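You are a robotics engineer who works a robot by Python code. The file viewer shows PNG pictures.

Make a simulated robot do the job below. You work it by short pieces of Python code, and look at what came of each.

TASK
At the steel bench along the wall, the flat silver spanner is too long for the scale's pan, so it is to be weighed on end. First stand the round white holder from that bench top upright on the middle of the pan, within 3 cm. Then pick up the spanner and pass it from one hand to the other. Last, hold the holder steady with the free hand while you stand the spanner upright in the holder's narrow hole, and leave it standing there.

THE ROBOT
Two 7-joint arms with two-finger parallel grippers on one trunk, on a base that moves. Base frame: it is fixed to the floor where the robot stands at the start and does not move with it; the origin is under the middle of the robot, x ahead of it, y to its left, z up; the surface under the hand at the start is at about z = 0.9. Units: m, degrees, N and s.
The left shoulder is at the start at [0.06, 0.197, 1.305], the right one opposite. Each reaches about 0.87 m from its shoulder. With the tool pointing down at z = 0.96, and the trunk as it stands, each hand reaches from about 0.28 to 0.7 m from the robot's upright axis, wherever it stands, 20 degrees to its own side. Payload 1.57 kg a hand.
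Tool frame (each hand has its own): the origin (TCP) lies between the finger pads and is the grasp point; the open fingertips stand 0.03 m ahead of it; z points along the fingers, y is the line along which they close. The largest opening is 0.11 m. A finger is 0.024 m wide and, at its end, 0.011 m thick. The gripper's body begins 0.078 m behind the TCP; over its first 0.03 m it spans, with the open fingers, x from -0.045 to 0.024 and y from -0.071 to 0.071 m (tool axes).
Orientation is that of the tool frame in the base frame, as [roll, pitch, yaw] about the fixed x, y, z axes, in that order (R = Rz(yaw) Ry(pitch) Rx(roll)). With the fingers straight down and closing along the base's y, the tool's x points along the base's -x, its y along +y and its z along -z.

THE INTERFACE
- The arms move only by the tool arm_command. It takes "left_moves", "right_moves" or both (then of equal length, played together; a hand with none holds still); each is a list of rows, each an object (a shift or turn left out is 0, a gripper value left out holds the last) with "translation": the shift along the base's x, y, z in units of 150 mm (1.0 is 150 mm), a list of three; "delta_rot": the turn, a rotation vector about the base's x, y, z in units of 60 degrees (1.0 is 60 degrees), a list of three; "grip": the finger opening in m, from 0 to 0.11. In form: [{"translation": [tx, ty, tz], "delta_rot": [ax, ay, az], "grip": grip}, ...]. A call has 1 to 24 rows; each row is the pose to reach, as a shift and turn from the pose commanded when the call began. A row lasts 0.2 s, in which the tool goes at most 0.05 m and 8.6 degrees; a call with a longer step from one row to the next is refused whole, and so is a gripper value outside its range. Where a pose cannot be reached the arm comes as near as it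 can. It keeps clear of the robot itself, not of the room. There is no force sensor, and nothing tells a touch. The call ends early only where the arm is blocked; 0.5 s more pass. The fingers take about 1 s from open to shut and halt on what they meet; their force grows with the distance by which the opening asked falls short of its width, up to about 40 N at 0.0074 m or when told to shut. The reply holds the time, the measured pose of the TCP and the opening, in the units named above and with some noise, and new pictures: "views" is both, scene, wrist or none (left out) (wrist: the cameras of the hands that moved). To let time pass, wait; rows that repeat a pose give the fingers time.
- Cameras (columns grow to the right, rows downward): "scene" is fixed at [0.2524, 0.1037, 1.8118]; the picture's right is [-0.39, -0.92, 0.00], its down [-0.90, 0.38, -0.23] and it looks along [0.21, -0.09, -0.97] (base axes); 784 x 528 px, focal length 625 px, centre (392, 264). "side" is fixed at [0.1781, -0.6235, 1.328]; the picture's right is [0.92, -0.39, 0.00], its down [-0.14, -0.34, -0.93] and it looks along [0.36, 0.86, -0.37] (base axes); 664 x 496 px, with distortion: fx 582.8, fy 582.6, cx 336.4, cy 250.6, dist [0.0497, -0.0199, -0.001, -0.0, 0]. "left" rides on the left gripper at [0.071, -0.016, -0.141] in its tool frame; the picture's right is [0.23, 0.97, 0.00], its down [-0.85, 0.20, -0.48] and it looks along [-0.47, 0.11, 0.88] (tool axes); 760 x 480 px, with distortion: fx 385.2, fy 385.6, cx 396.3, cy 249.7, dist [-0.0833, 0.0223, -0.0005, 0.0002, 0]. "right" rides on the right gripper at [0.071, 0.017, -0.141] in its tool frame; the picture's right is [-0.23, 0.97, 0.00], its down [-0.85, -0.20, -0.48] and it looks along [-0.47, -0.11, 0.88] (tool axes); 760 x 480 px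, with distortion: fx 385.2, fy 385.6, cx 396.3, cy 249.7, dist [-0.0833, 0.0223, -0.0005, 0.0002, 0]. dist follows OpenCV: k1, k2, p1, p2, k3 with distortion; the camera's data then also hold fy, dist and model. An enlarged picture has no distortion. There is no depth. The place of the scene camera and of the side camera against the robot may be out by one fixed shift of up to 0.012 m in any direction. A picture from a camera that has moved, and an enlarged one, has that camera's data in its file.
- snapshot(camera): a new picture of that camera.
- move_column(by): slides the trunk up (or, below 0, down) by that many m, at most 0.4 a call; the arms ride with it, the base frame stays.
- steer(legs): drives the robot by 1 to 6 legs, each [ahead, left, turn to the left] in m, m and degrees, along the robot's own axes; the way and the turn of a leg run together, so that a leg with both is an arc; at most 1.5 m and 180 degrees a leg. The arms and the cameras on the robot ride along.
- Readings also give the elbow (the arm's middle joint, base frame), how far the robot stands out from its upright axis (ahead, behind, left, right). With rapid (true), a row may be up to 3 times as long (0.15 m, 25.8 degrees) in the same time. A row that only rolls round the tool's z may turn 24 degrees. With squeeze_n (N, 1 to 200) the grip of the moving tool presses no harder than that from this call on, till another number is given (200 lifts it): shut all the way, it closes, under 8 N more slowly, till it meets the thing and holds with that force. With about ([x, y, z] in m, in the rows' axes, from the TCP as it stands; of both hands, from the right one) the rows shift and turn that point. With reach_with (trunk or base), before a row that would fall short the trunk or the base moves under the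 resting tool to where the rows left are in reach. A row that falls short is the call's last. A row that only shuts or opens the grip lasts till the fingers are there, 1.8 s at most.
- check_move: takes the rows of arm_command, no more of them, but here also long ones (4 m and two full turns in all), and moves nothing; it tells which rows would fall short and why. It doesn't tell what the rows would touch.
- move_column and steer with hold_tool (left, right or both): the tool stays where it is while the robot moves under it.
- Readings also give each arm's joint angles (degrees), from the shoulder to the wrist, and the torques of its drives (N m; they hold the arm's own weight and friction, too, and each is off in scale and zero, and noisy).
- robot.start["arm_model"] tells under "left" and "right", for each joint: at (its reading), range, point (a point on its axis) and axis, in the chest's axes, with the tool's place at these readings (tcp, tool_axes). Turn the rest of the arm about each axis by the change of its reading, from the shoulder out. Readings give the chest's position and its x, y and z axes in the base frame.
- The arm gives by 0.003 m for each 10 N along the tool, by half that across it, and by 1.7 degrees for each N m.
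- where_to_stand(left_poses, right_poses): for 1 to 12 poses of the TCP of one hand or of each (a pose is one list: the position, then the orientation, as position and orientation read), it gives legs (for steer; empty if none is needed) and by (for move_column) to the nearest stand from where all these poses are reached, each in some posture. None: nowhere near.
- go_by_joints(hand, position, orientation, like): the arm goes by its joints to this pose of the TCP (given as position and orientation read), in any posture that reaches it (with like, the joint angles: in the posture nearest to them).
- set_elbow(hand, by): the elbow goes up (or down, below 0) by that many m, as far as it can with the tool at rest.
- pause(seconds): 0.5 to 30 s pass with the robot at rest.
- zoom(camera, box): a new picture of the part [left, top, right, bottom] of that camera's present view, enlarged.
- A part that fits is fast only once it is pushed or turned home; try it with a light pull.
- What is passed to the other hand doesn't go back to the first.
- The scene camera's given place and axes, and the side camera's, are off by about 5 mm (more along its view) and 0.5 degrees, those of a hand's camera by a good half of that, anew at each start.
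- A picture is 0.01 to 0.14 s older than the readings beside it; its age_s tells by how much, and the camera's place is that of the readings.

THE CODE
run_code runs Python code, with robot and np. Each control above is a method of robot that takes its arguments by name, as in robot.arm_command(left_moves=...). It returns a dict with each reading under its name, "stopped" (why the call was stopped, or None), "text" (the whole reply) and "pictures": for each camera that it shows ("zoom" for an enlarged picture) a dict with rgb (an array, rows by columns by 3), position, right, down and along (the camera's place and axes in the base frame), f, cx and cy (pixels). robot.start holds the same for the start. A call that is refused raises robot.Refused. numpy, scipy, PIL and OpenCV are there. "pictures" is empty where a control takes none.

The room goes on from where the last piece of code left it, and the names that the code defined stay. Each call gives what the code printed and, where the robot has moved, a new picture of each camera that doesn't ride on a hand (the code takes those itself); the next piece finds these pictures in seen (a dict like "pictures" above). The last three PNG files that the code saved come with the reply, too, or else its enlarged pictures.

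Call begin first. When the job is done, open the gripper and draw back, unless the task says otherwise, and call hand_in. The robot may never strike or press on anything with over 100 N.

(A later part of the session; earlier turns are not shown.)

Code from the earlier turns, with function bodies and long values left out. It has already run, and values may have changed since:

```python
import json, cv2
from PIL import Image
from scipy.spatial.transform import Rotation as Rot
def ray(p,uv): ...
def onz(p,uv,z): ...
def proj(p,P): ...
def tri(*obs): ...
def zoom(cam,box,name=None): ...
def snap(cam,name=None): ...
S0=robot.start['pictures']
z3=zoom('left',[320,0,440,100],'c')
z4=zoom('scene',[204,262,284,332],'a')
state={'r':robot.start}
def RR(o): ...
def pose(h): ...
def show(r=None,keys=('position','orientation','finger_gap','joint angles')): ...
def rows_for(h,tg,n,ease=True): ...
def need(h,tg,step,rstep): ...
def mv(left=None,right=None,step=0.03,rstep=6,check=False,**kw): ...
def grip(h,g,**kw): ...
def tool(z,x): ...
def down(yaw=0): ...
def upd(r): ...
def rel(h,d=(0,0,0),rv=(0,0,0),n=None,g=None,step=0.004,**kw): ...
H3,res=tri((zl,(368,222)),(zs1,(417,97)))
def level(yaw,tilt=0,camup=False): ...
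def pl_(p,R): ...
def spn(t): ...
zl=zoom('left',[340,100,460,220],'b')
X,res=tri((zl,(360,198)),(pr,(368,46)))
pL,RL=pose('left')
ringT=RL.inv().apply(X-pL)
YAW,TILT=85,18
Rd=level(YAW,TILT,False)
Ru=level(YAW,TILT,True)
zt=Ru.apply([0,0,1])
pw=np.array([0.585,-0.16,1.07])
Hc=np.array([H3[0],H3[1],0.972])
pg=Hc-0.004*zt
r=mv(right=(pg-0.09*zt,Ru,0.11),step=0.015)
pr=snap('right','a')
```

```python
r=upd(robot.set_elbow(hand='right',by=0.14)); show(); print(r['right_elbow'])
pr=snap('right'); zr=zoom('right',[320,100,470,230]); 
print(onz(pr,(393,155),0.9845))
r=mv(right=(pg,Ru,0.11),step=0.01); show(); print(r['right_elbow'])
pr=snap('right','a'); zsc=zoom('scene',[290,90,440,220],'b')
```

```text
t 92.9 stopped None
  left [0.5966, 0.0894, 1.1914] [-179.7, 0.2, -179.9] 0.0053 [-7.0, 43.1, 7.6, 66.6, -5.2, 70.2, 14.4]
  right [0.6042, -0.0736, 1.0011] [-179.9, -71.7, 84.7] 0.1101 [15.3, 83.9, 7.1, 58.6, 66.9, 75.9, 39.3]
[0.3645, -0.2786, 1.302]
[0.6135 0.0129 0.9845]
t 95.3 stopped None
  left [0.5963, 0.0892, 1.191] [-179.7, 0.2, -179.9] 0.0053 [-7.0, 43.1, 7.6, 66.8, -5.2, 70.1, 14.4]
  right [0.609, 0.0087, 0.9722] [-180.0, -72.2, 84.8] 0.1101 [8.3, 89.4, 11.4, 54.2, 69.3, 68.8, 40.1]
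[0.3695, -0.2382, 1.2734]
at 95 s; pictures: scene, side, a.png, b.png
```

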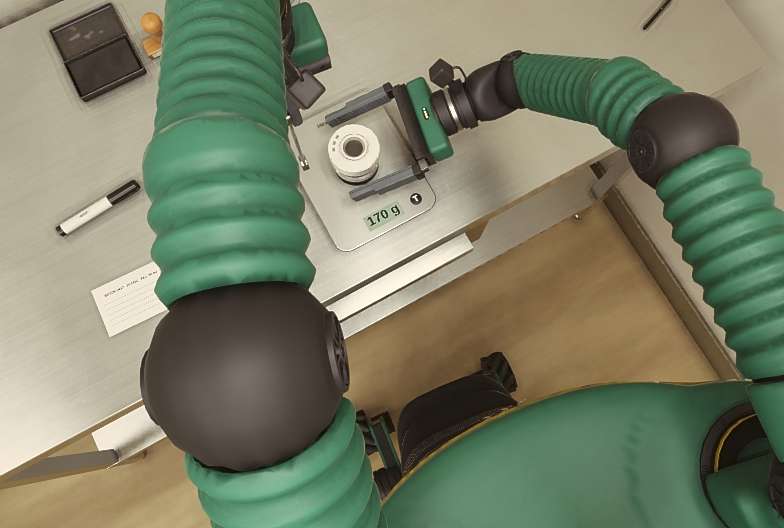

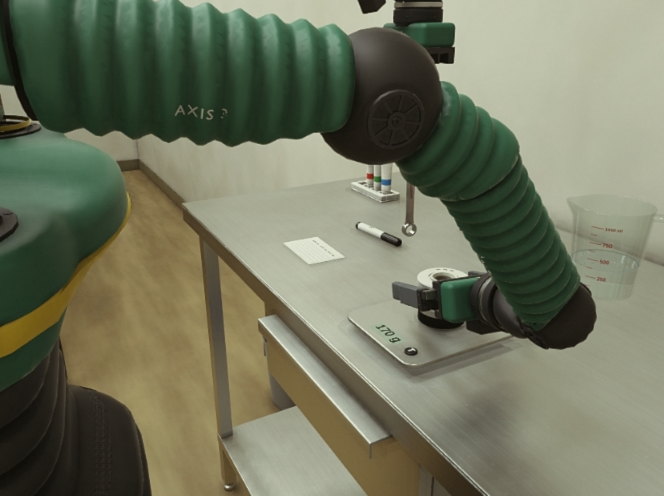

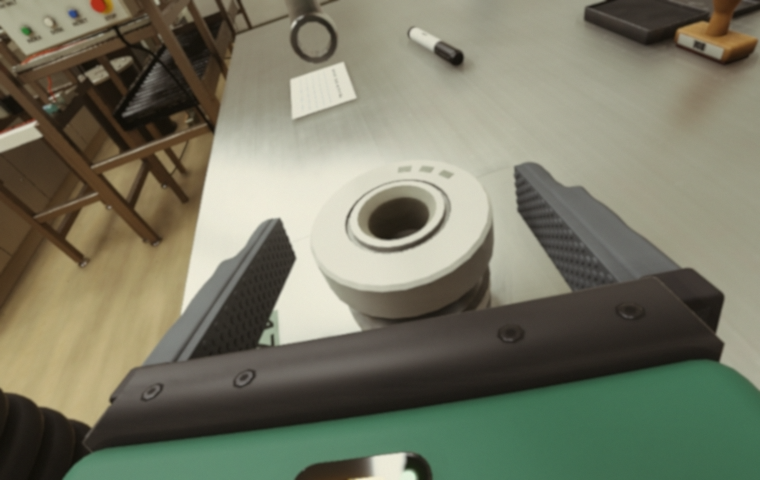

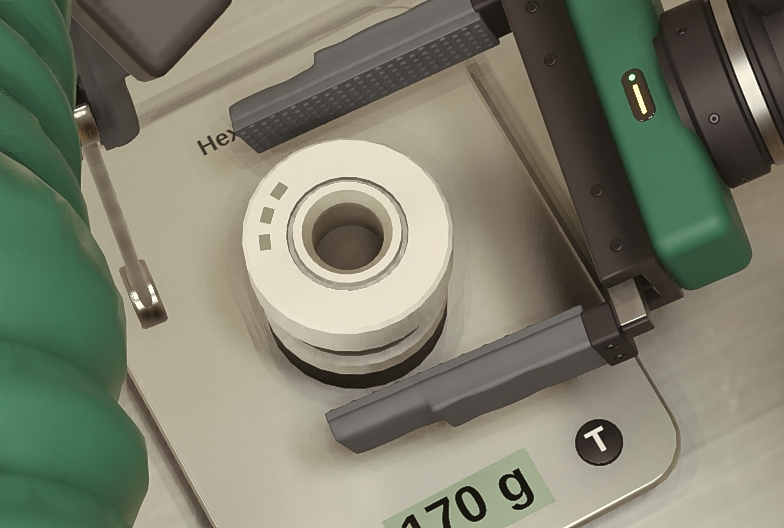

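```python
X=onz(pr,(397,214),0.9845); pR,RRr=pose('right'); o=RRr.inv().apply(X-pR); print(X,o)
r=rel('right',RRr.apply([0,o[1],0])); 
r=grip('right',0.085); 
pr=snap('right'); 
r=grip('right',0.0,squeeze_n=20); r=upd(robot.pause(seconds=0.5)); show(); print(r['right_joint torques'])
pr=snap('right','a'); zsc=zoom('scene',[290,100,440,240],'b')
```

```text
[0.6129 0.0114 0.9845] [ 0.0126  0.0037 -0.0009]
t 98.1 stopped None
  left [0.5963, 0.0891, 1.191] [-179.7, 0.2, -179.9] 0.0053 [-7.0, 43.1, 7.6, 66.8, -5.2, 70.1, 14.4]
  right [0.6142, 0.0068, 0.9735] [-179.9, -72.2, 84.8] 0.073 [8.1, 90.0, 11.2, 52.3, 68.9, 69.3, 41.3]
[0.13, -16.67, 1.57, -3.51, 0.31, 0.72, -0.06]
at 98 s; pictures: scene, side, a.png, b.png
```

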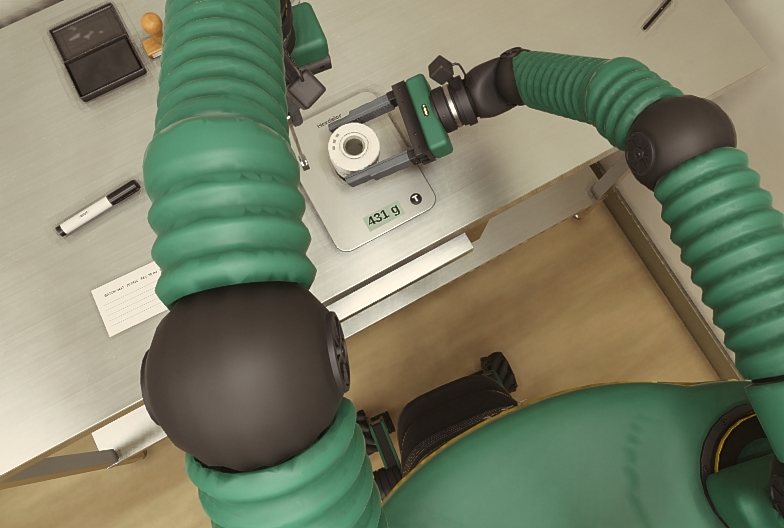

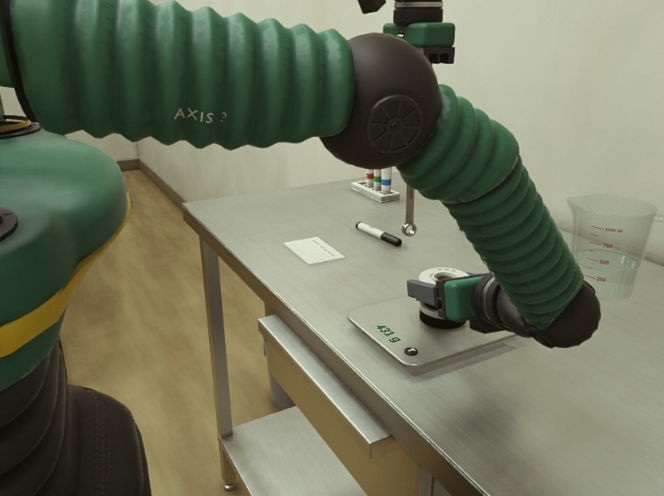

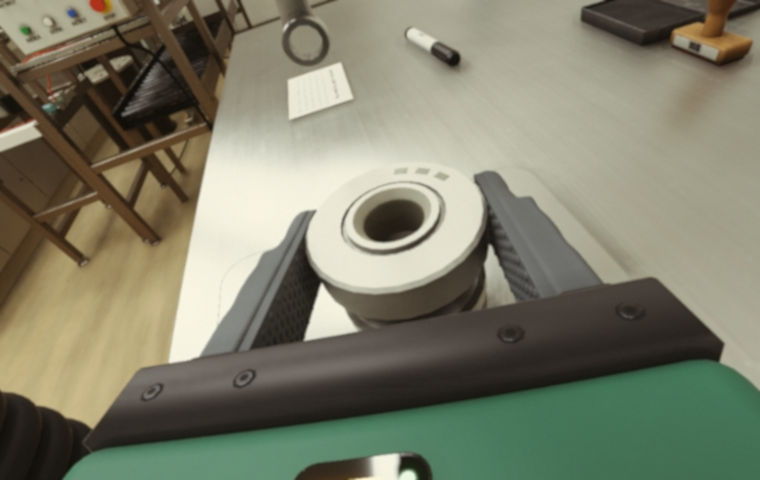

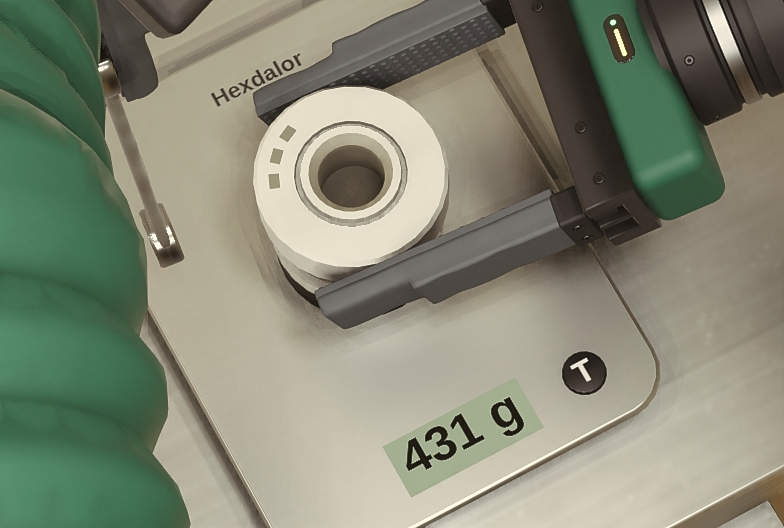

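```python
Hh=np.array([0.6128,0.0125,0.9845])
RLi=down(0)
tg=Hh+[0,0,0.012+0.0106]-RLi.apply(ringT); print(tg)
r=mv(left=([tg[0],tg[1],1.185],RLi,None),step=0.01); print(r['left_finger_gap'])
r=mv(left=(tg,RLi,None),step=0.005); show()
def looks():
    zl=zoom('left',[340,100,460,220],'a'); zr=zoom('right',[290,90,480,270],'b'); zs=zoom('side',[405,225,485,305],'c'); return zl,zr,zs
zl,zr,zs=looks()
```

```text
[0.6139 0.0149 1.1646]
0.0053
t 101.4 stopped None
  left [0.6132, 0.0149, 1.1653] [179.7, 0.3, -180.0] 0.0053 [-15.1, 53.5, 7.1, 52.6, -6.3, 74.0, 21.2]
  right [0.614, 0.0068, 0.9735] [-179.8, -72.2, 84.7] 0.073 [8.1, 90.0, 11.3, 52.3, 68.9, 69.3, 41.3]
at 101 s; pictures: scene, side, a.png, b.png, c.png
```

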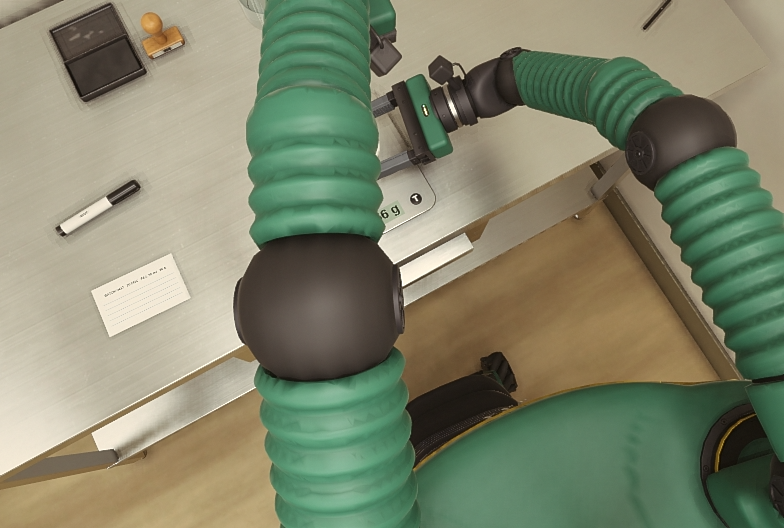

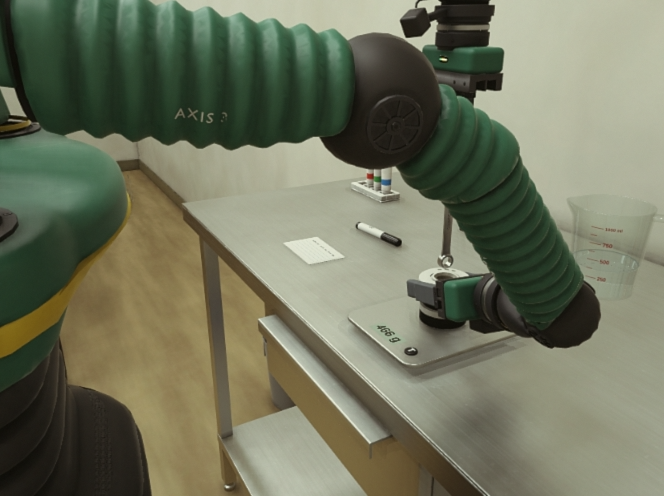

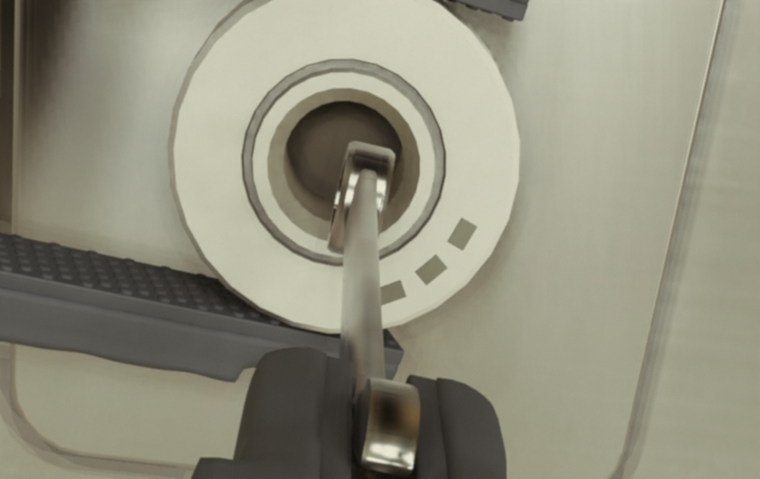

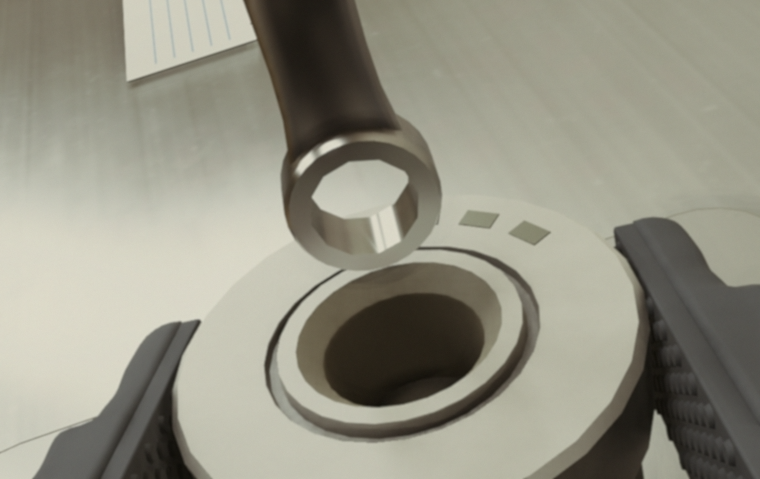

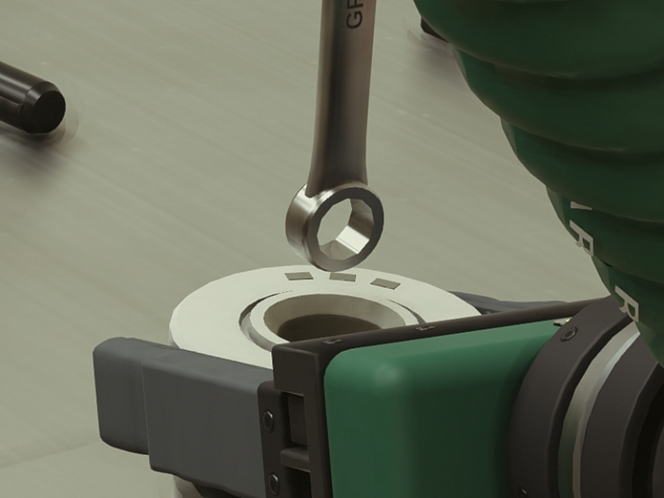

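```python
Xr,e1=tri((zl,(360,198)),(zr,(360,194))); Xh,e2=tri((zl,(343,162)),(zr,(399,333))); print(Xr,e1,Xh,e2,Xr-Xh)
Xr2,e1=tri((zl,(360,198)),(zs,(335,224))); Xh2,e2=tri((zl,(343,162)),(zs,(333,320))); print(Xr2,e1,Xh2,e2,Xr2-Xh2)
pL,RL=pose('left'); print(RL.inv().apply(Xr-pL), RL.apply([0,0,1]))
# lean of the shank, as seen from the side camera and the right camera
def lean(p,a,b):
    o,d1=ray(p,a);_,d2=ray(p,b);n=np.cross(d1,d2);n/=np.linalg.norm(n);return n
n1=lean(zs,(335,224),(349,5)); n2=lean(zr,(360,194),(298,5)); n3=lean(zl,(360,198),(362,350))
for n in (n1,n2,n3): print(n,np.degrees(np.arcsin(n[2])))
```

```text
[0.6157 0.0171 1.0057] [0.0004, 0.0004] [0.6152 0.0134 0.9823] [0.0007, 0.0007] [0.0006 0.0037 0.0234]
[0.615  0.0169 1.0073] [0.0001, 0.0001] [0.6139 0.013  0.9852] [0.0, 0.0] [0.0011 0.0038 0.0221]
[-0.0017  0.0014  0.1597] [ 0.0052  0.0052 -1.    ]
[ 0.8284 -0.5601  0.0105] 0.6007883832595715
[0.9983 0.0547 0.02  ] 1.1451123270662829
[ 0.2403 -0.9707  0.0014] 0.08153749133379383
at 101 s; pictures: none, as the robot has not moved
```

```python
r=rel('left',(-0.0008,-0.0037,-0.010),step=0.003); show()
zl,zr,zs=looks()
```

```text
t 102.5 stopped None
  left [0.6134, 0.0124, 1.1558] [179.6, 0.1, -179.8] 0.0053 [-15.5, 54.3, 7.0, 52.9, -6.3, 73.0, 21.6]
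  right [0.614, 0.0068, 0.9735] [-179.8, -72.2, 84.7] 0.073 [8.1, 90.0, 11.3, 52.3, 68.9, 69.3, 41.3]
at 103 s; pictures: scene, side, a.png, b.png, c.png
```

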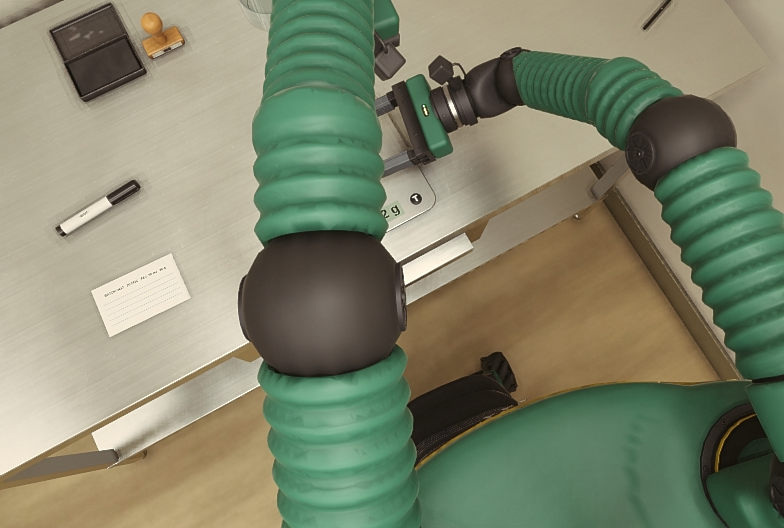

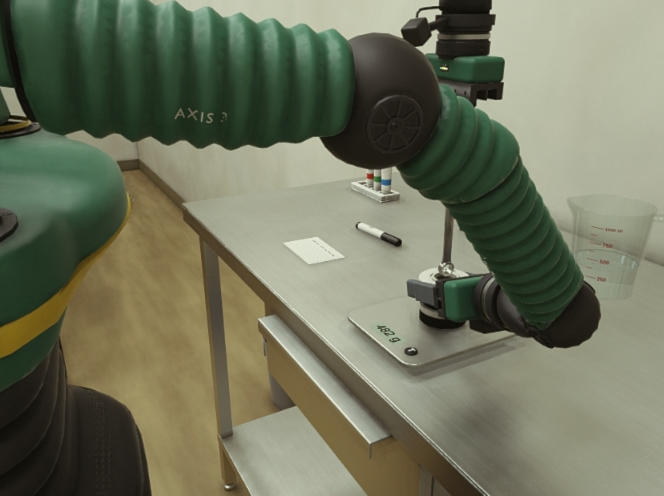

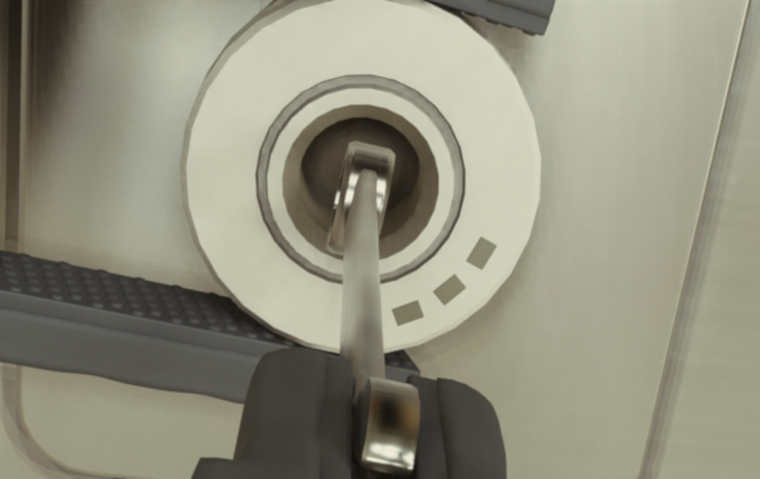

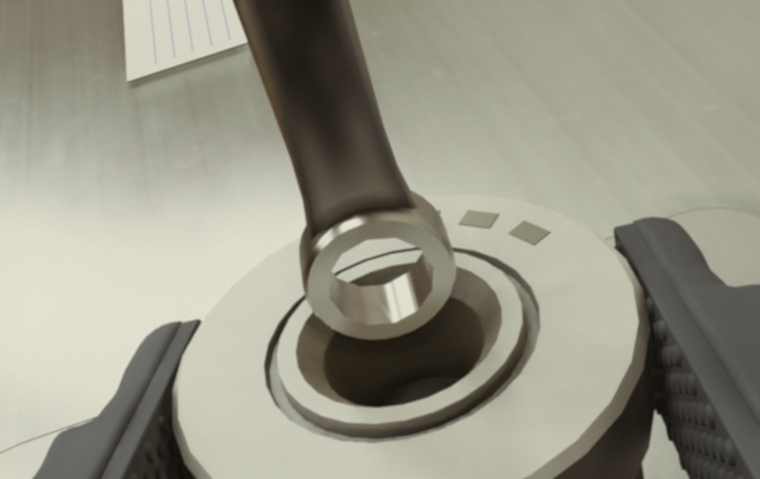

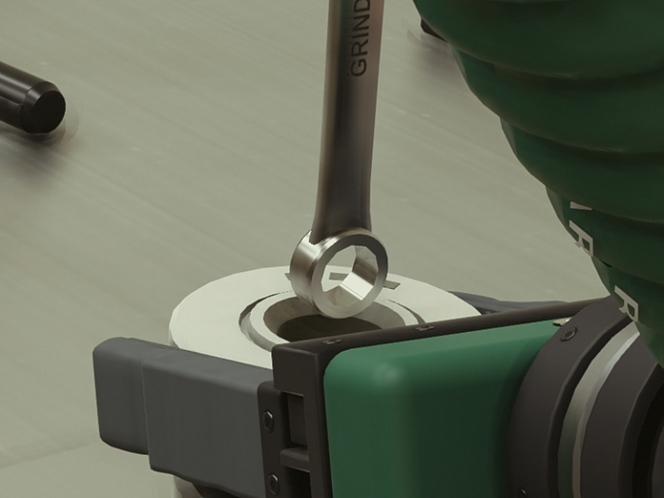

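```python
Xr,e1=tri((zl,(360,198)),(zr,(378,266))); Xh,e2=tri((zl,(361,179)),(zr,(399,333))); d1=Xr-Xh; print(d1,e1,e2)
Xr2,e1=tri((zl,(360,198)),(zs,(338,271))); Xh2,e2=tri((zl,(361,179)),(zs,(333,320))); d2=Xr2-Xh2; print(d2,e1,e2)
d=(d1+d2)/2
r=rel('left',(-d[0],-d[1],-0.006),step=0.002); print(r['left_position'],r['left_joint torques'])
r=rel('left',(0,0,-0.008),step=0.002); print(r['left_position'],r['left_joint torques'],r['left_finger_gap'])
def looks():
    zl=zoom('left',[340,100,460,220],'a'); zr=zoom('right',[290,90,480,270],'b'); zs=zoom('side',[365,230,495,355],'c'); return zl,zr,zs
zl,zr,zs=looks()
```

```text
[ 0.0002 -0.0002  0.0134] [0.0006, 0.0006] [0.0009, 0.0009]
[0.0006 0.0001 0.0121] [0.0003, 0.0003] [0.0001, 0.0001]
[0.6123, 0.0132, 1.1487] [-0.02, -18.59, 0.38, -7.58, 0.04, -0.02, -0.08]
[0.6117, 0.0125, 1.1403] [-0.45, -18.33, 0.29, -7.55, -0.04, 0.0, 0.03] 0.0053
at 105 s; pictures: scene, side, a.png, b.png, c.png
```

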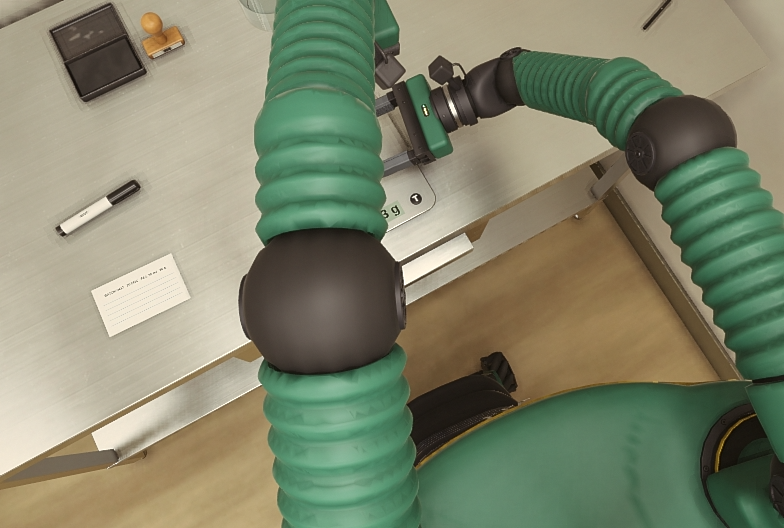

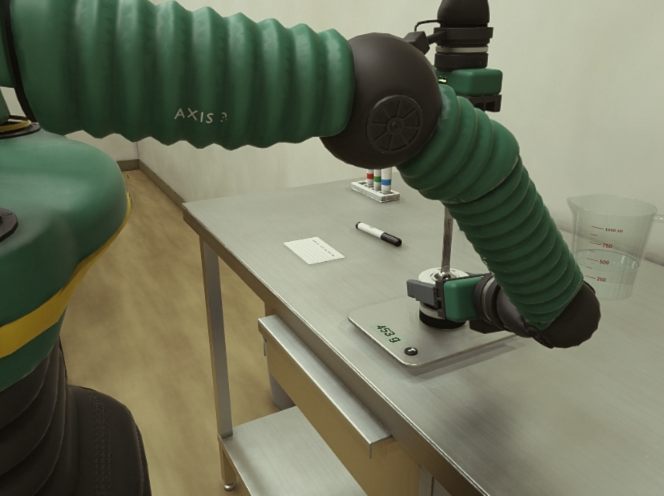

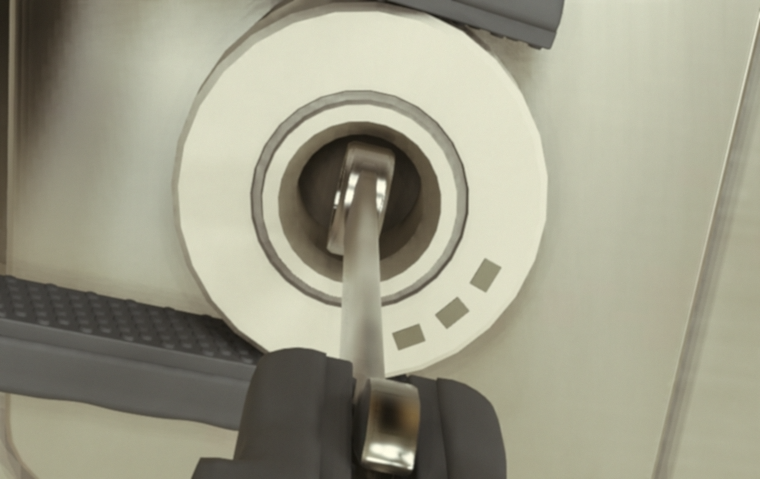

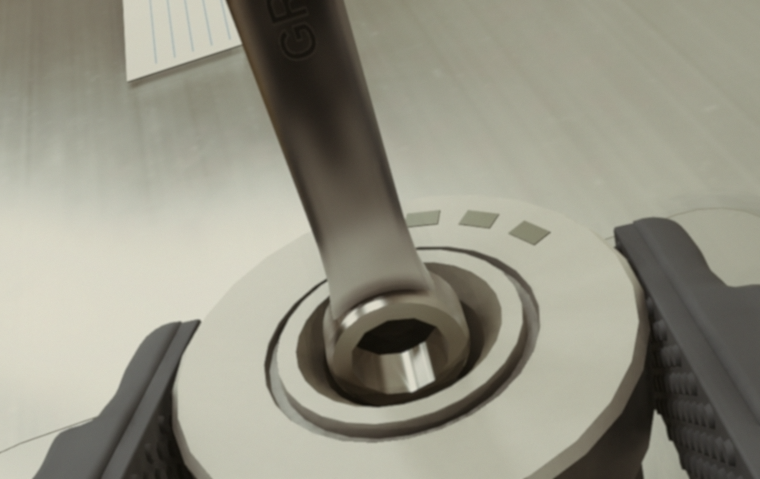

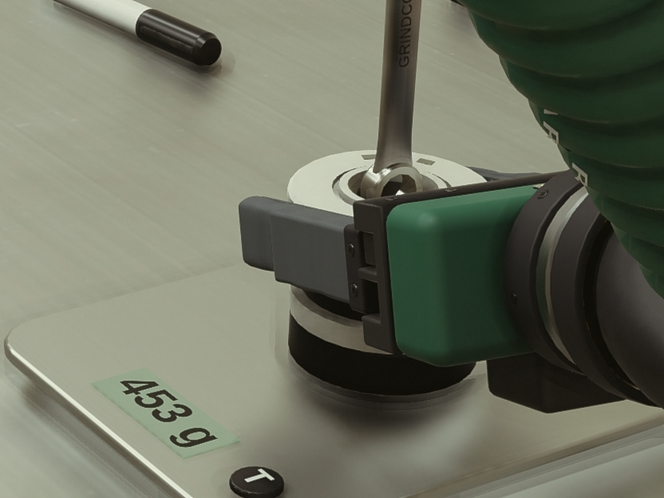

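```python
ims=[]; base=-18.4
for i in range(8):
    r=rel('left',(0,0,-0.003),step=0.0015); t=r['left_joint torques']; print(i,r['left_position'],t,r['left_finger_gap'])
    ims.append(cv2.resize(zoom('side',[365,245,485,355])['rgb'],None,fx=0.6,fy=0.6,interpolation=cv2.INTER_AREA))
    if t[1]-base>1.8 or r['stopped']: break
while len(ims)%4: ims.append(ims[0]*0)
zl=zoom('left',[340,100,460,220],'a'); zr=zoom('right',[290,90,480,270],'b')
Image.fromarray(np.vstack([np.hstack(ims[k:k+4]) for k in range(0,len(ims),4)])).save('c.png')
```

```text
0 [0.6116, 0.0114, 1.1374] [-0.38, -19.48, 0.23, -7.53, -0.03, -0.05, 0.13] 0.0053
1 [0.6123, 0.0119, 1.1337] [-0.54, -18.91, 0.37, -7.87, -0.05, 0.12, -0.01] 0.0053
2 [0.6116, 0.0126, 1.1309] [0.17, -19.81, 0.2, -7.76, 0.0, 0.01, 0.04] 0.0053
3 [0.6124, 0.0131, 1.1293] [0.41, -17.66, 0.62, -6.55, -0.03, 0.01, 0.0] 0.0053
4 [0.6127, 0.0134, 1.1292] [0.62, -13.08, 0.31, -5.42, -0.1, -0.04, -0.05] 0.0053
at 108 s; pictures: scene, side, a.png, b.png, c.png
```

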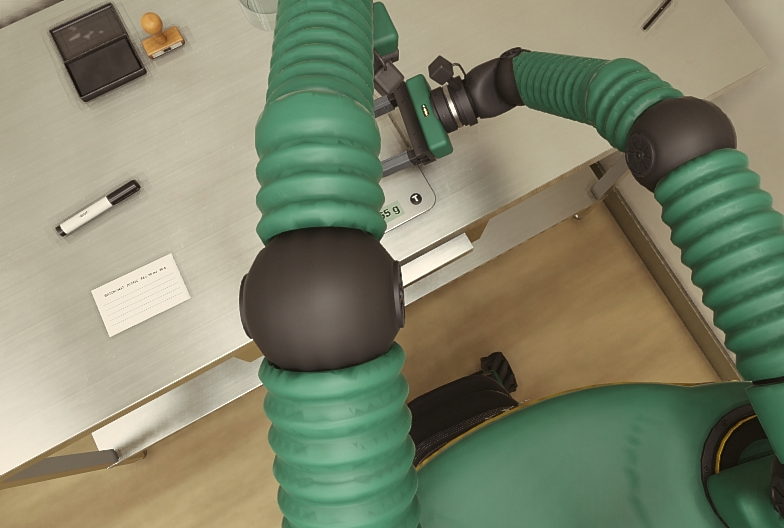

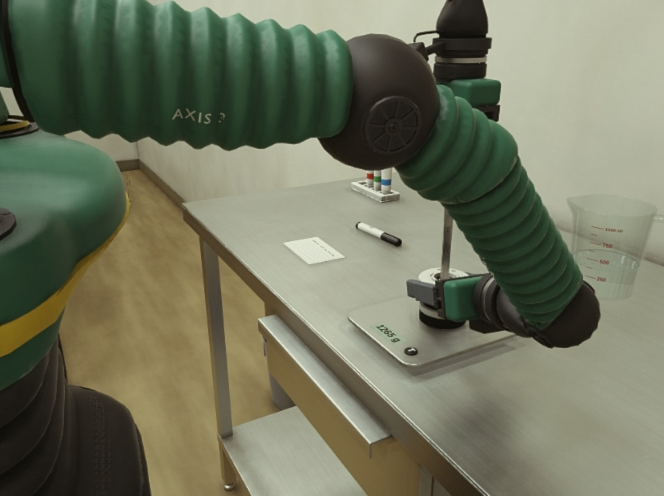

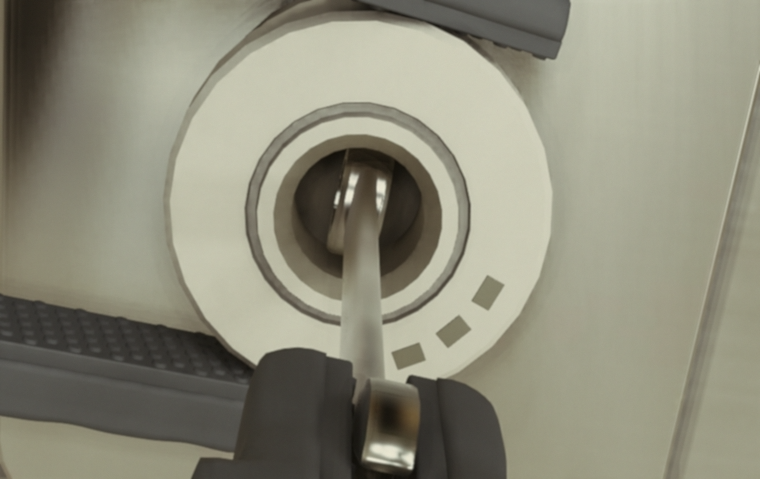

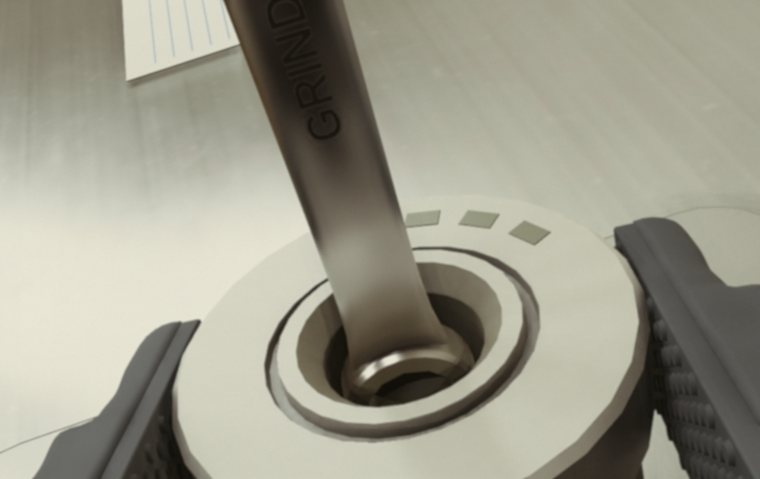

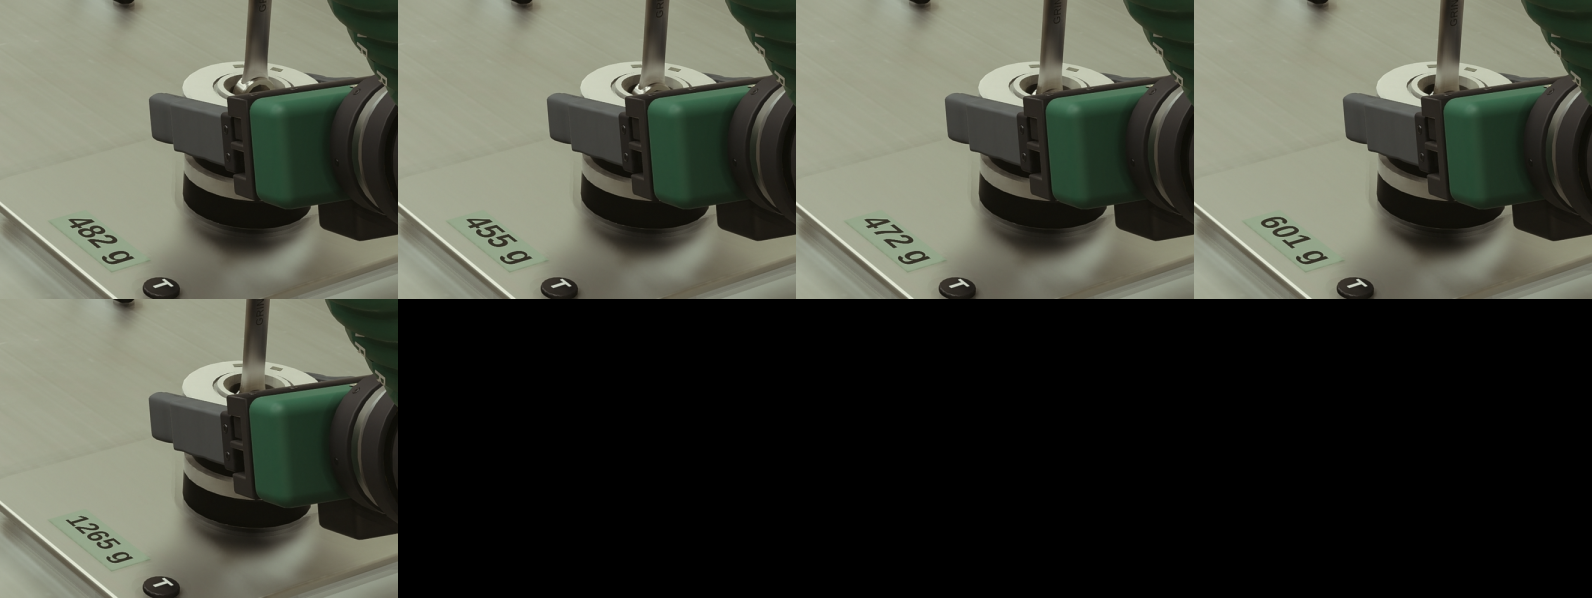

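```python
r=rel('left',(0,0,0.003),step=0.0015); print(r['left_position'],r['left_joint torques'])
def circ(c,rad,n=90): 
    a=np.linspace(0,2*np.pi,n); return np.array(c)+np.stack([rad*np.cos(a),rad*np.sin(a),0*a],1)
def over(p,c0,items,gain=2.2):
    im=np.clip(p['rgb'].astype(float)*gain,0,255).astype(np.uint8).copy()
    for (dz,rad,col) in items:
        for u,v in proj(p,circ(c0+[0,0,-dz],rad,40)): cv2.circle(im,(int(round(u)),int(round(v))),1,col,-1)
    return im
c0=onz(z4,(370,250),0.9657)
it=[(0,0.016,(255,0,0)),(0.005,0.0123,(255,0,255)),(0.024,0.0123,(0,255,0)),(0.04,0.0123,(0,200,255))]
im=over(z4,c0,it)[140:380,250:500]
im0=np.clip(z4['rgb'].astype(float)*2.2,0,255).astype(np.uint8)[140:380,250:500]
Image.fromarray(cv2.resize(np.hstack([im0,im]),None,fx=3,fy=3,interpolation=cv2.INTER_CUBIC)).save('a.png')
zl=zoom('left',[365,125,430,180]); Image.fromarray(np.clip(zl['rgb']*2.0,0,255).astype(np.uint8)).save('b.png')
im3=np.clip(z3['rgb'].astype(float)*2.2,0,255).astype(np.uint8)[60:290,270:500]
Image.fromarray(cv2.resize(im3,None,fx=3,fy=3,interpolation=cv2.INTER_CUBIC)).save('c.png')
```

```text
[0.6127, 0.0129, 1.1292] [0.37, -16.06, 0.23, -6.05, 0.06, -0.12, 0.01]
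at 109 s; pictures: scene, side, a.png, b.png, c.png
```

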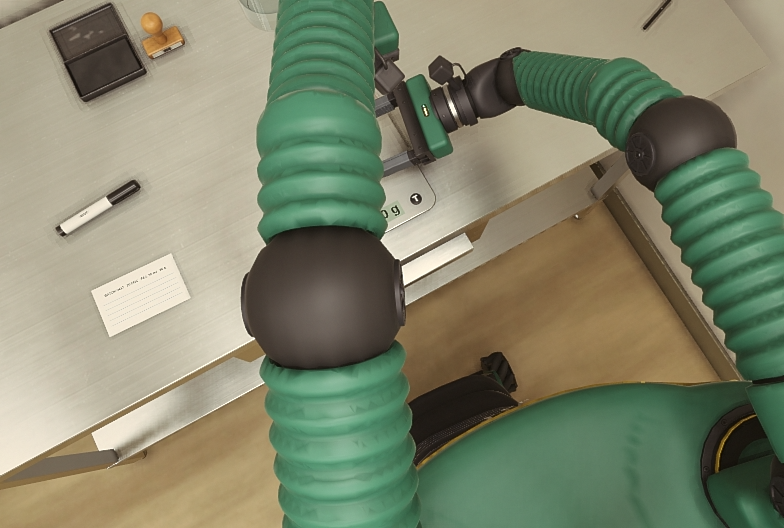

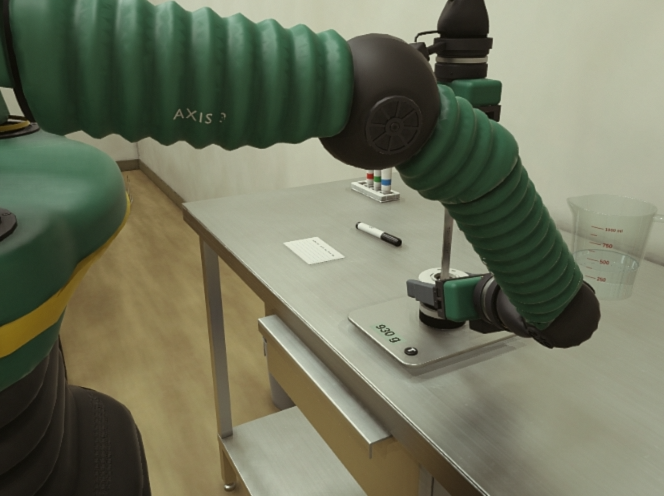

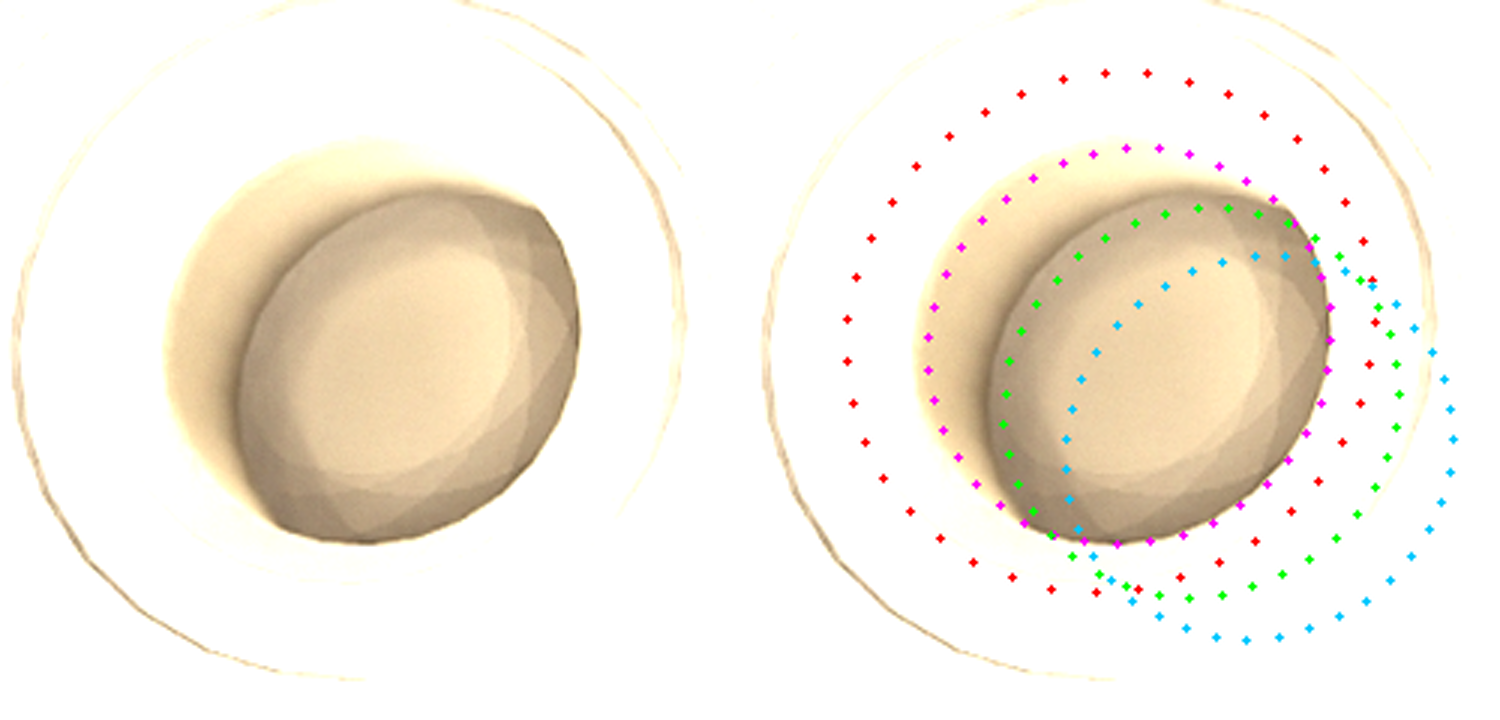

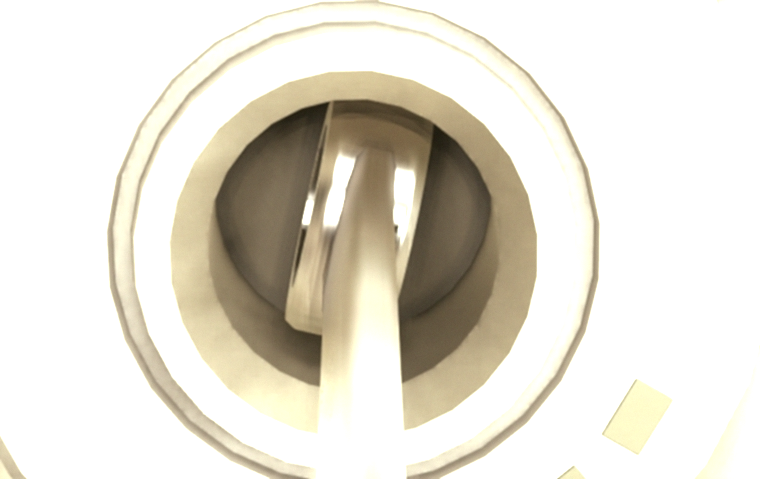

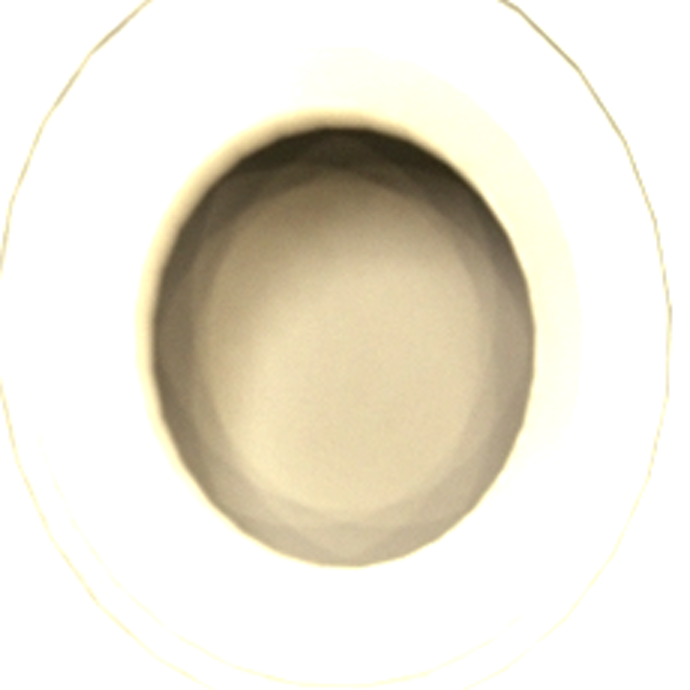

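```python
def disp(): return cv2.resize(zoom('side',[365,235,485,355])['rgb'],None,fx=0.6,fy=0.6,interpolation=cv2.INTER_AREA)
def collage(ims,name,n=4):
    ims=list(ims)
    while len(ims)%n: ims.append(ims[0]*0)
    Image.fromarray(np.vstack([np.hstack(ims[k:k+n]) for k in range(0,len(ims),n)])).save(name+'.png')
ims=[];ims2=[]
for i in range(3):
    r=rel('left',(0,0,0.002),step=0.001); r=upd(robot.pause(seconds=0.5)); print(i,r['left_position'],r['left_joint torques'],r['left_finger_gap'],r['right_position'])
    ims.append(disp()); ims2.append(zoom('right',[330,150,460,260])['rgb'][:,130:630])
collage(ims,'a',3); collage(ims2,'b',3)
```

```text
0 [0.6124, 0.0128, 1.1296] [0.33, -19.18, 0.33, -7.78, -0.03, 0.02, -0.01] 0.0053 [0.6137, 0.0068, 0.9735]
1 [0.6129, 0.0125, 1.1322] [-0.08, -18.41, 0.64, -7.83, 0.03, 0.14, -0.04] 0.0053 [0.6137, 0.0068, 0.9735]
2 [0.6128, 0.0118, 1.1346] [-0.12, -17.72, 0.35, -7.76, 0.03, 0.05, -0.05] 0.0053 [0.6137, 0.0068, 0.9735]
at 112 s; pictures: scene, side, a.png, b.png
```

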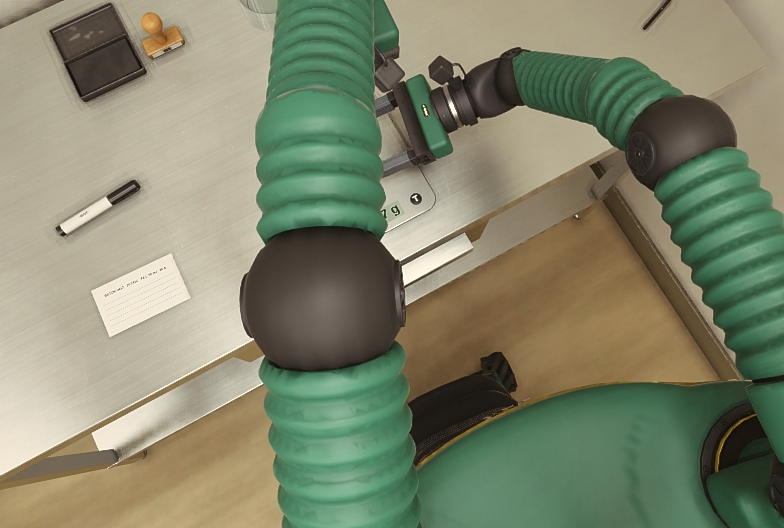

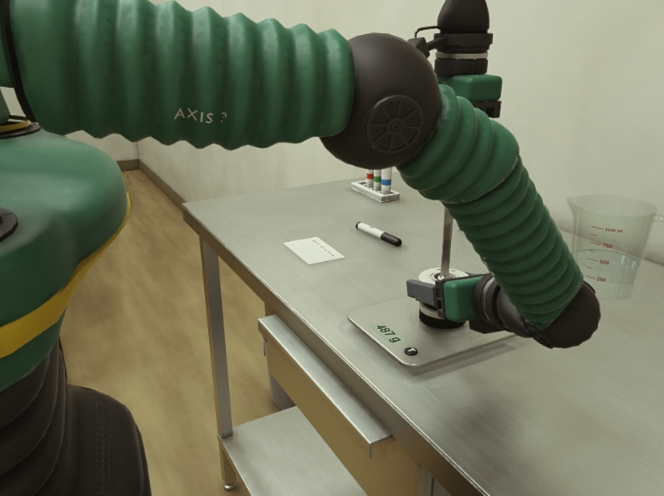

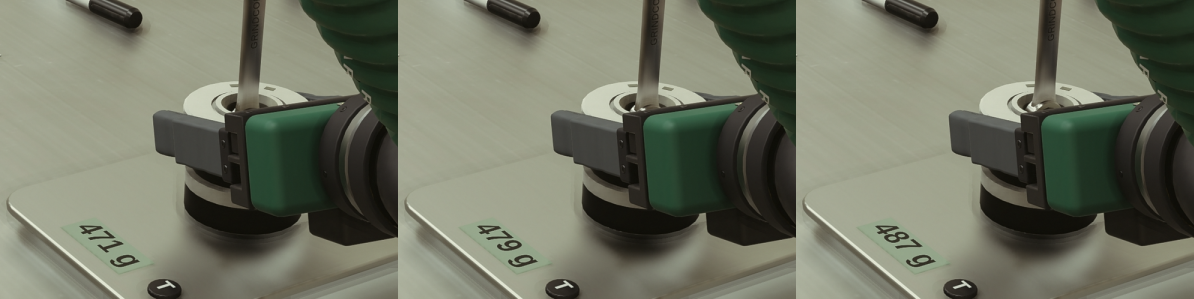

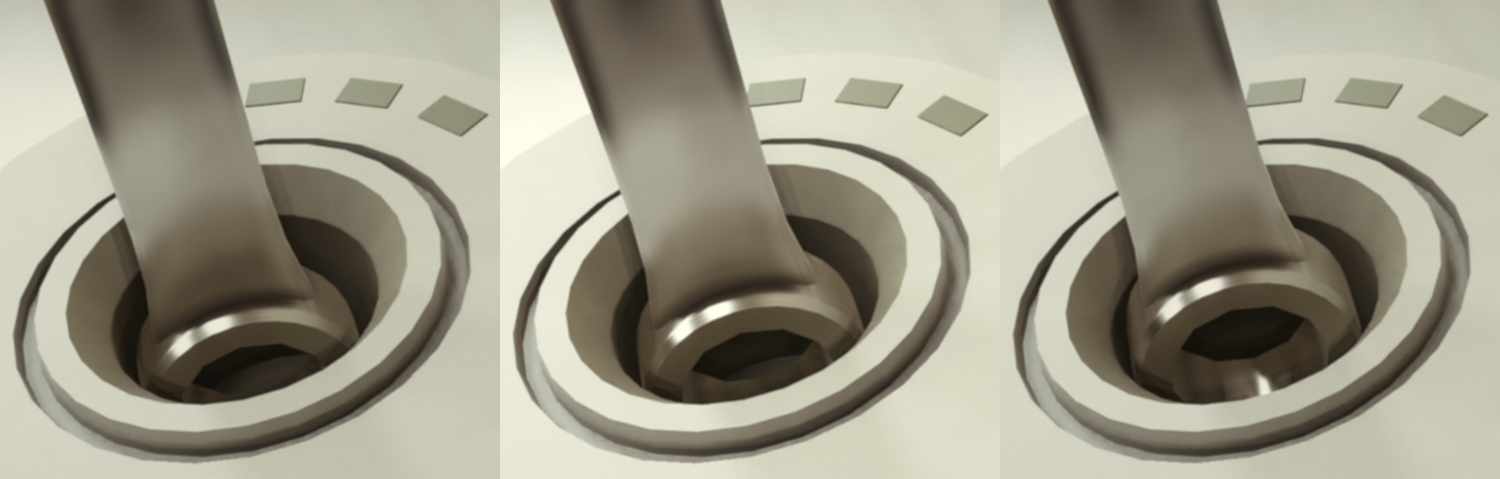

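```python
ims=[];ims2=[]
r=rel('left',(0,0.0005,-0.007),step=0.0015); print(r['left_position'],r['left_joint torques'])
for i in range(4):
    r=rel('left',(0,0,-0.002),step=0.001); r=upd(robot.pause(seconds=0.5)); t=r['left_joint torques']; print(i,r['left_position'],t,r['left_finger_gap'],r['right_position'])
    ims.append(disp()); ims2.append(zoom('right',[330,150,460,260])['rgb'][:,130:630])
    if t[1]>-8.0 or r['stopped']: break
collage(ims,'a',4); collage(ims2,'b',4)
```

```text
[0.6125, 0.0133, 1.1291] [0.47, -15.64, 0.43, -5.94, 0.03, -0.2, -0.02]
0 [0.6125, 0.0133, 1.1291] [0.39, -13.14, 0.03, -5.23, -0.05, -0.32, 0.04] 0.0053 [0.6136, 0.0068, 0.9734]
1 [0.6125, 0.0129, 1.129] [-0.19, -12.14, 0.2, -4.53, 0.07, -0.48, -0.08] 0.0053 [0.6135, 0.0068, 0.9734]
2 [0.6128, 0.0131, 1.1296] [-0.6, -8.46, 0.35, -2.92, 0.12, -0.54, -0.09] 0.0053 [0.6118, 0.0081, 0.9739]
3 [0.613, 0.0134, 1.1296] [-0.38, -7.56, -0.29, -2.63, -0.09, -0.62, 0.02] 0.0053 [0.6117, 0.0081, 0.9739]
at 118 s; pictures: scene, side, a.png, b.png
```

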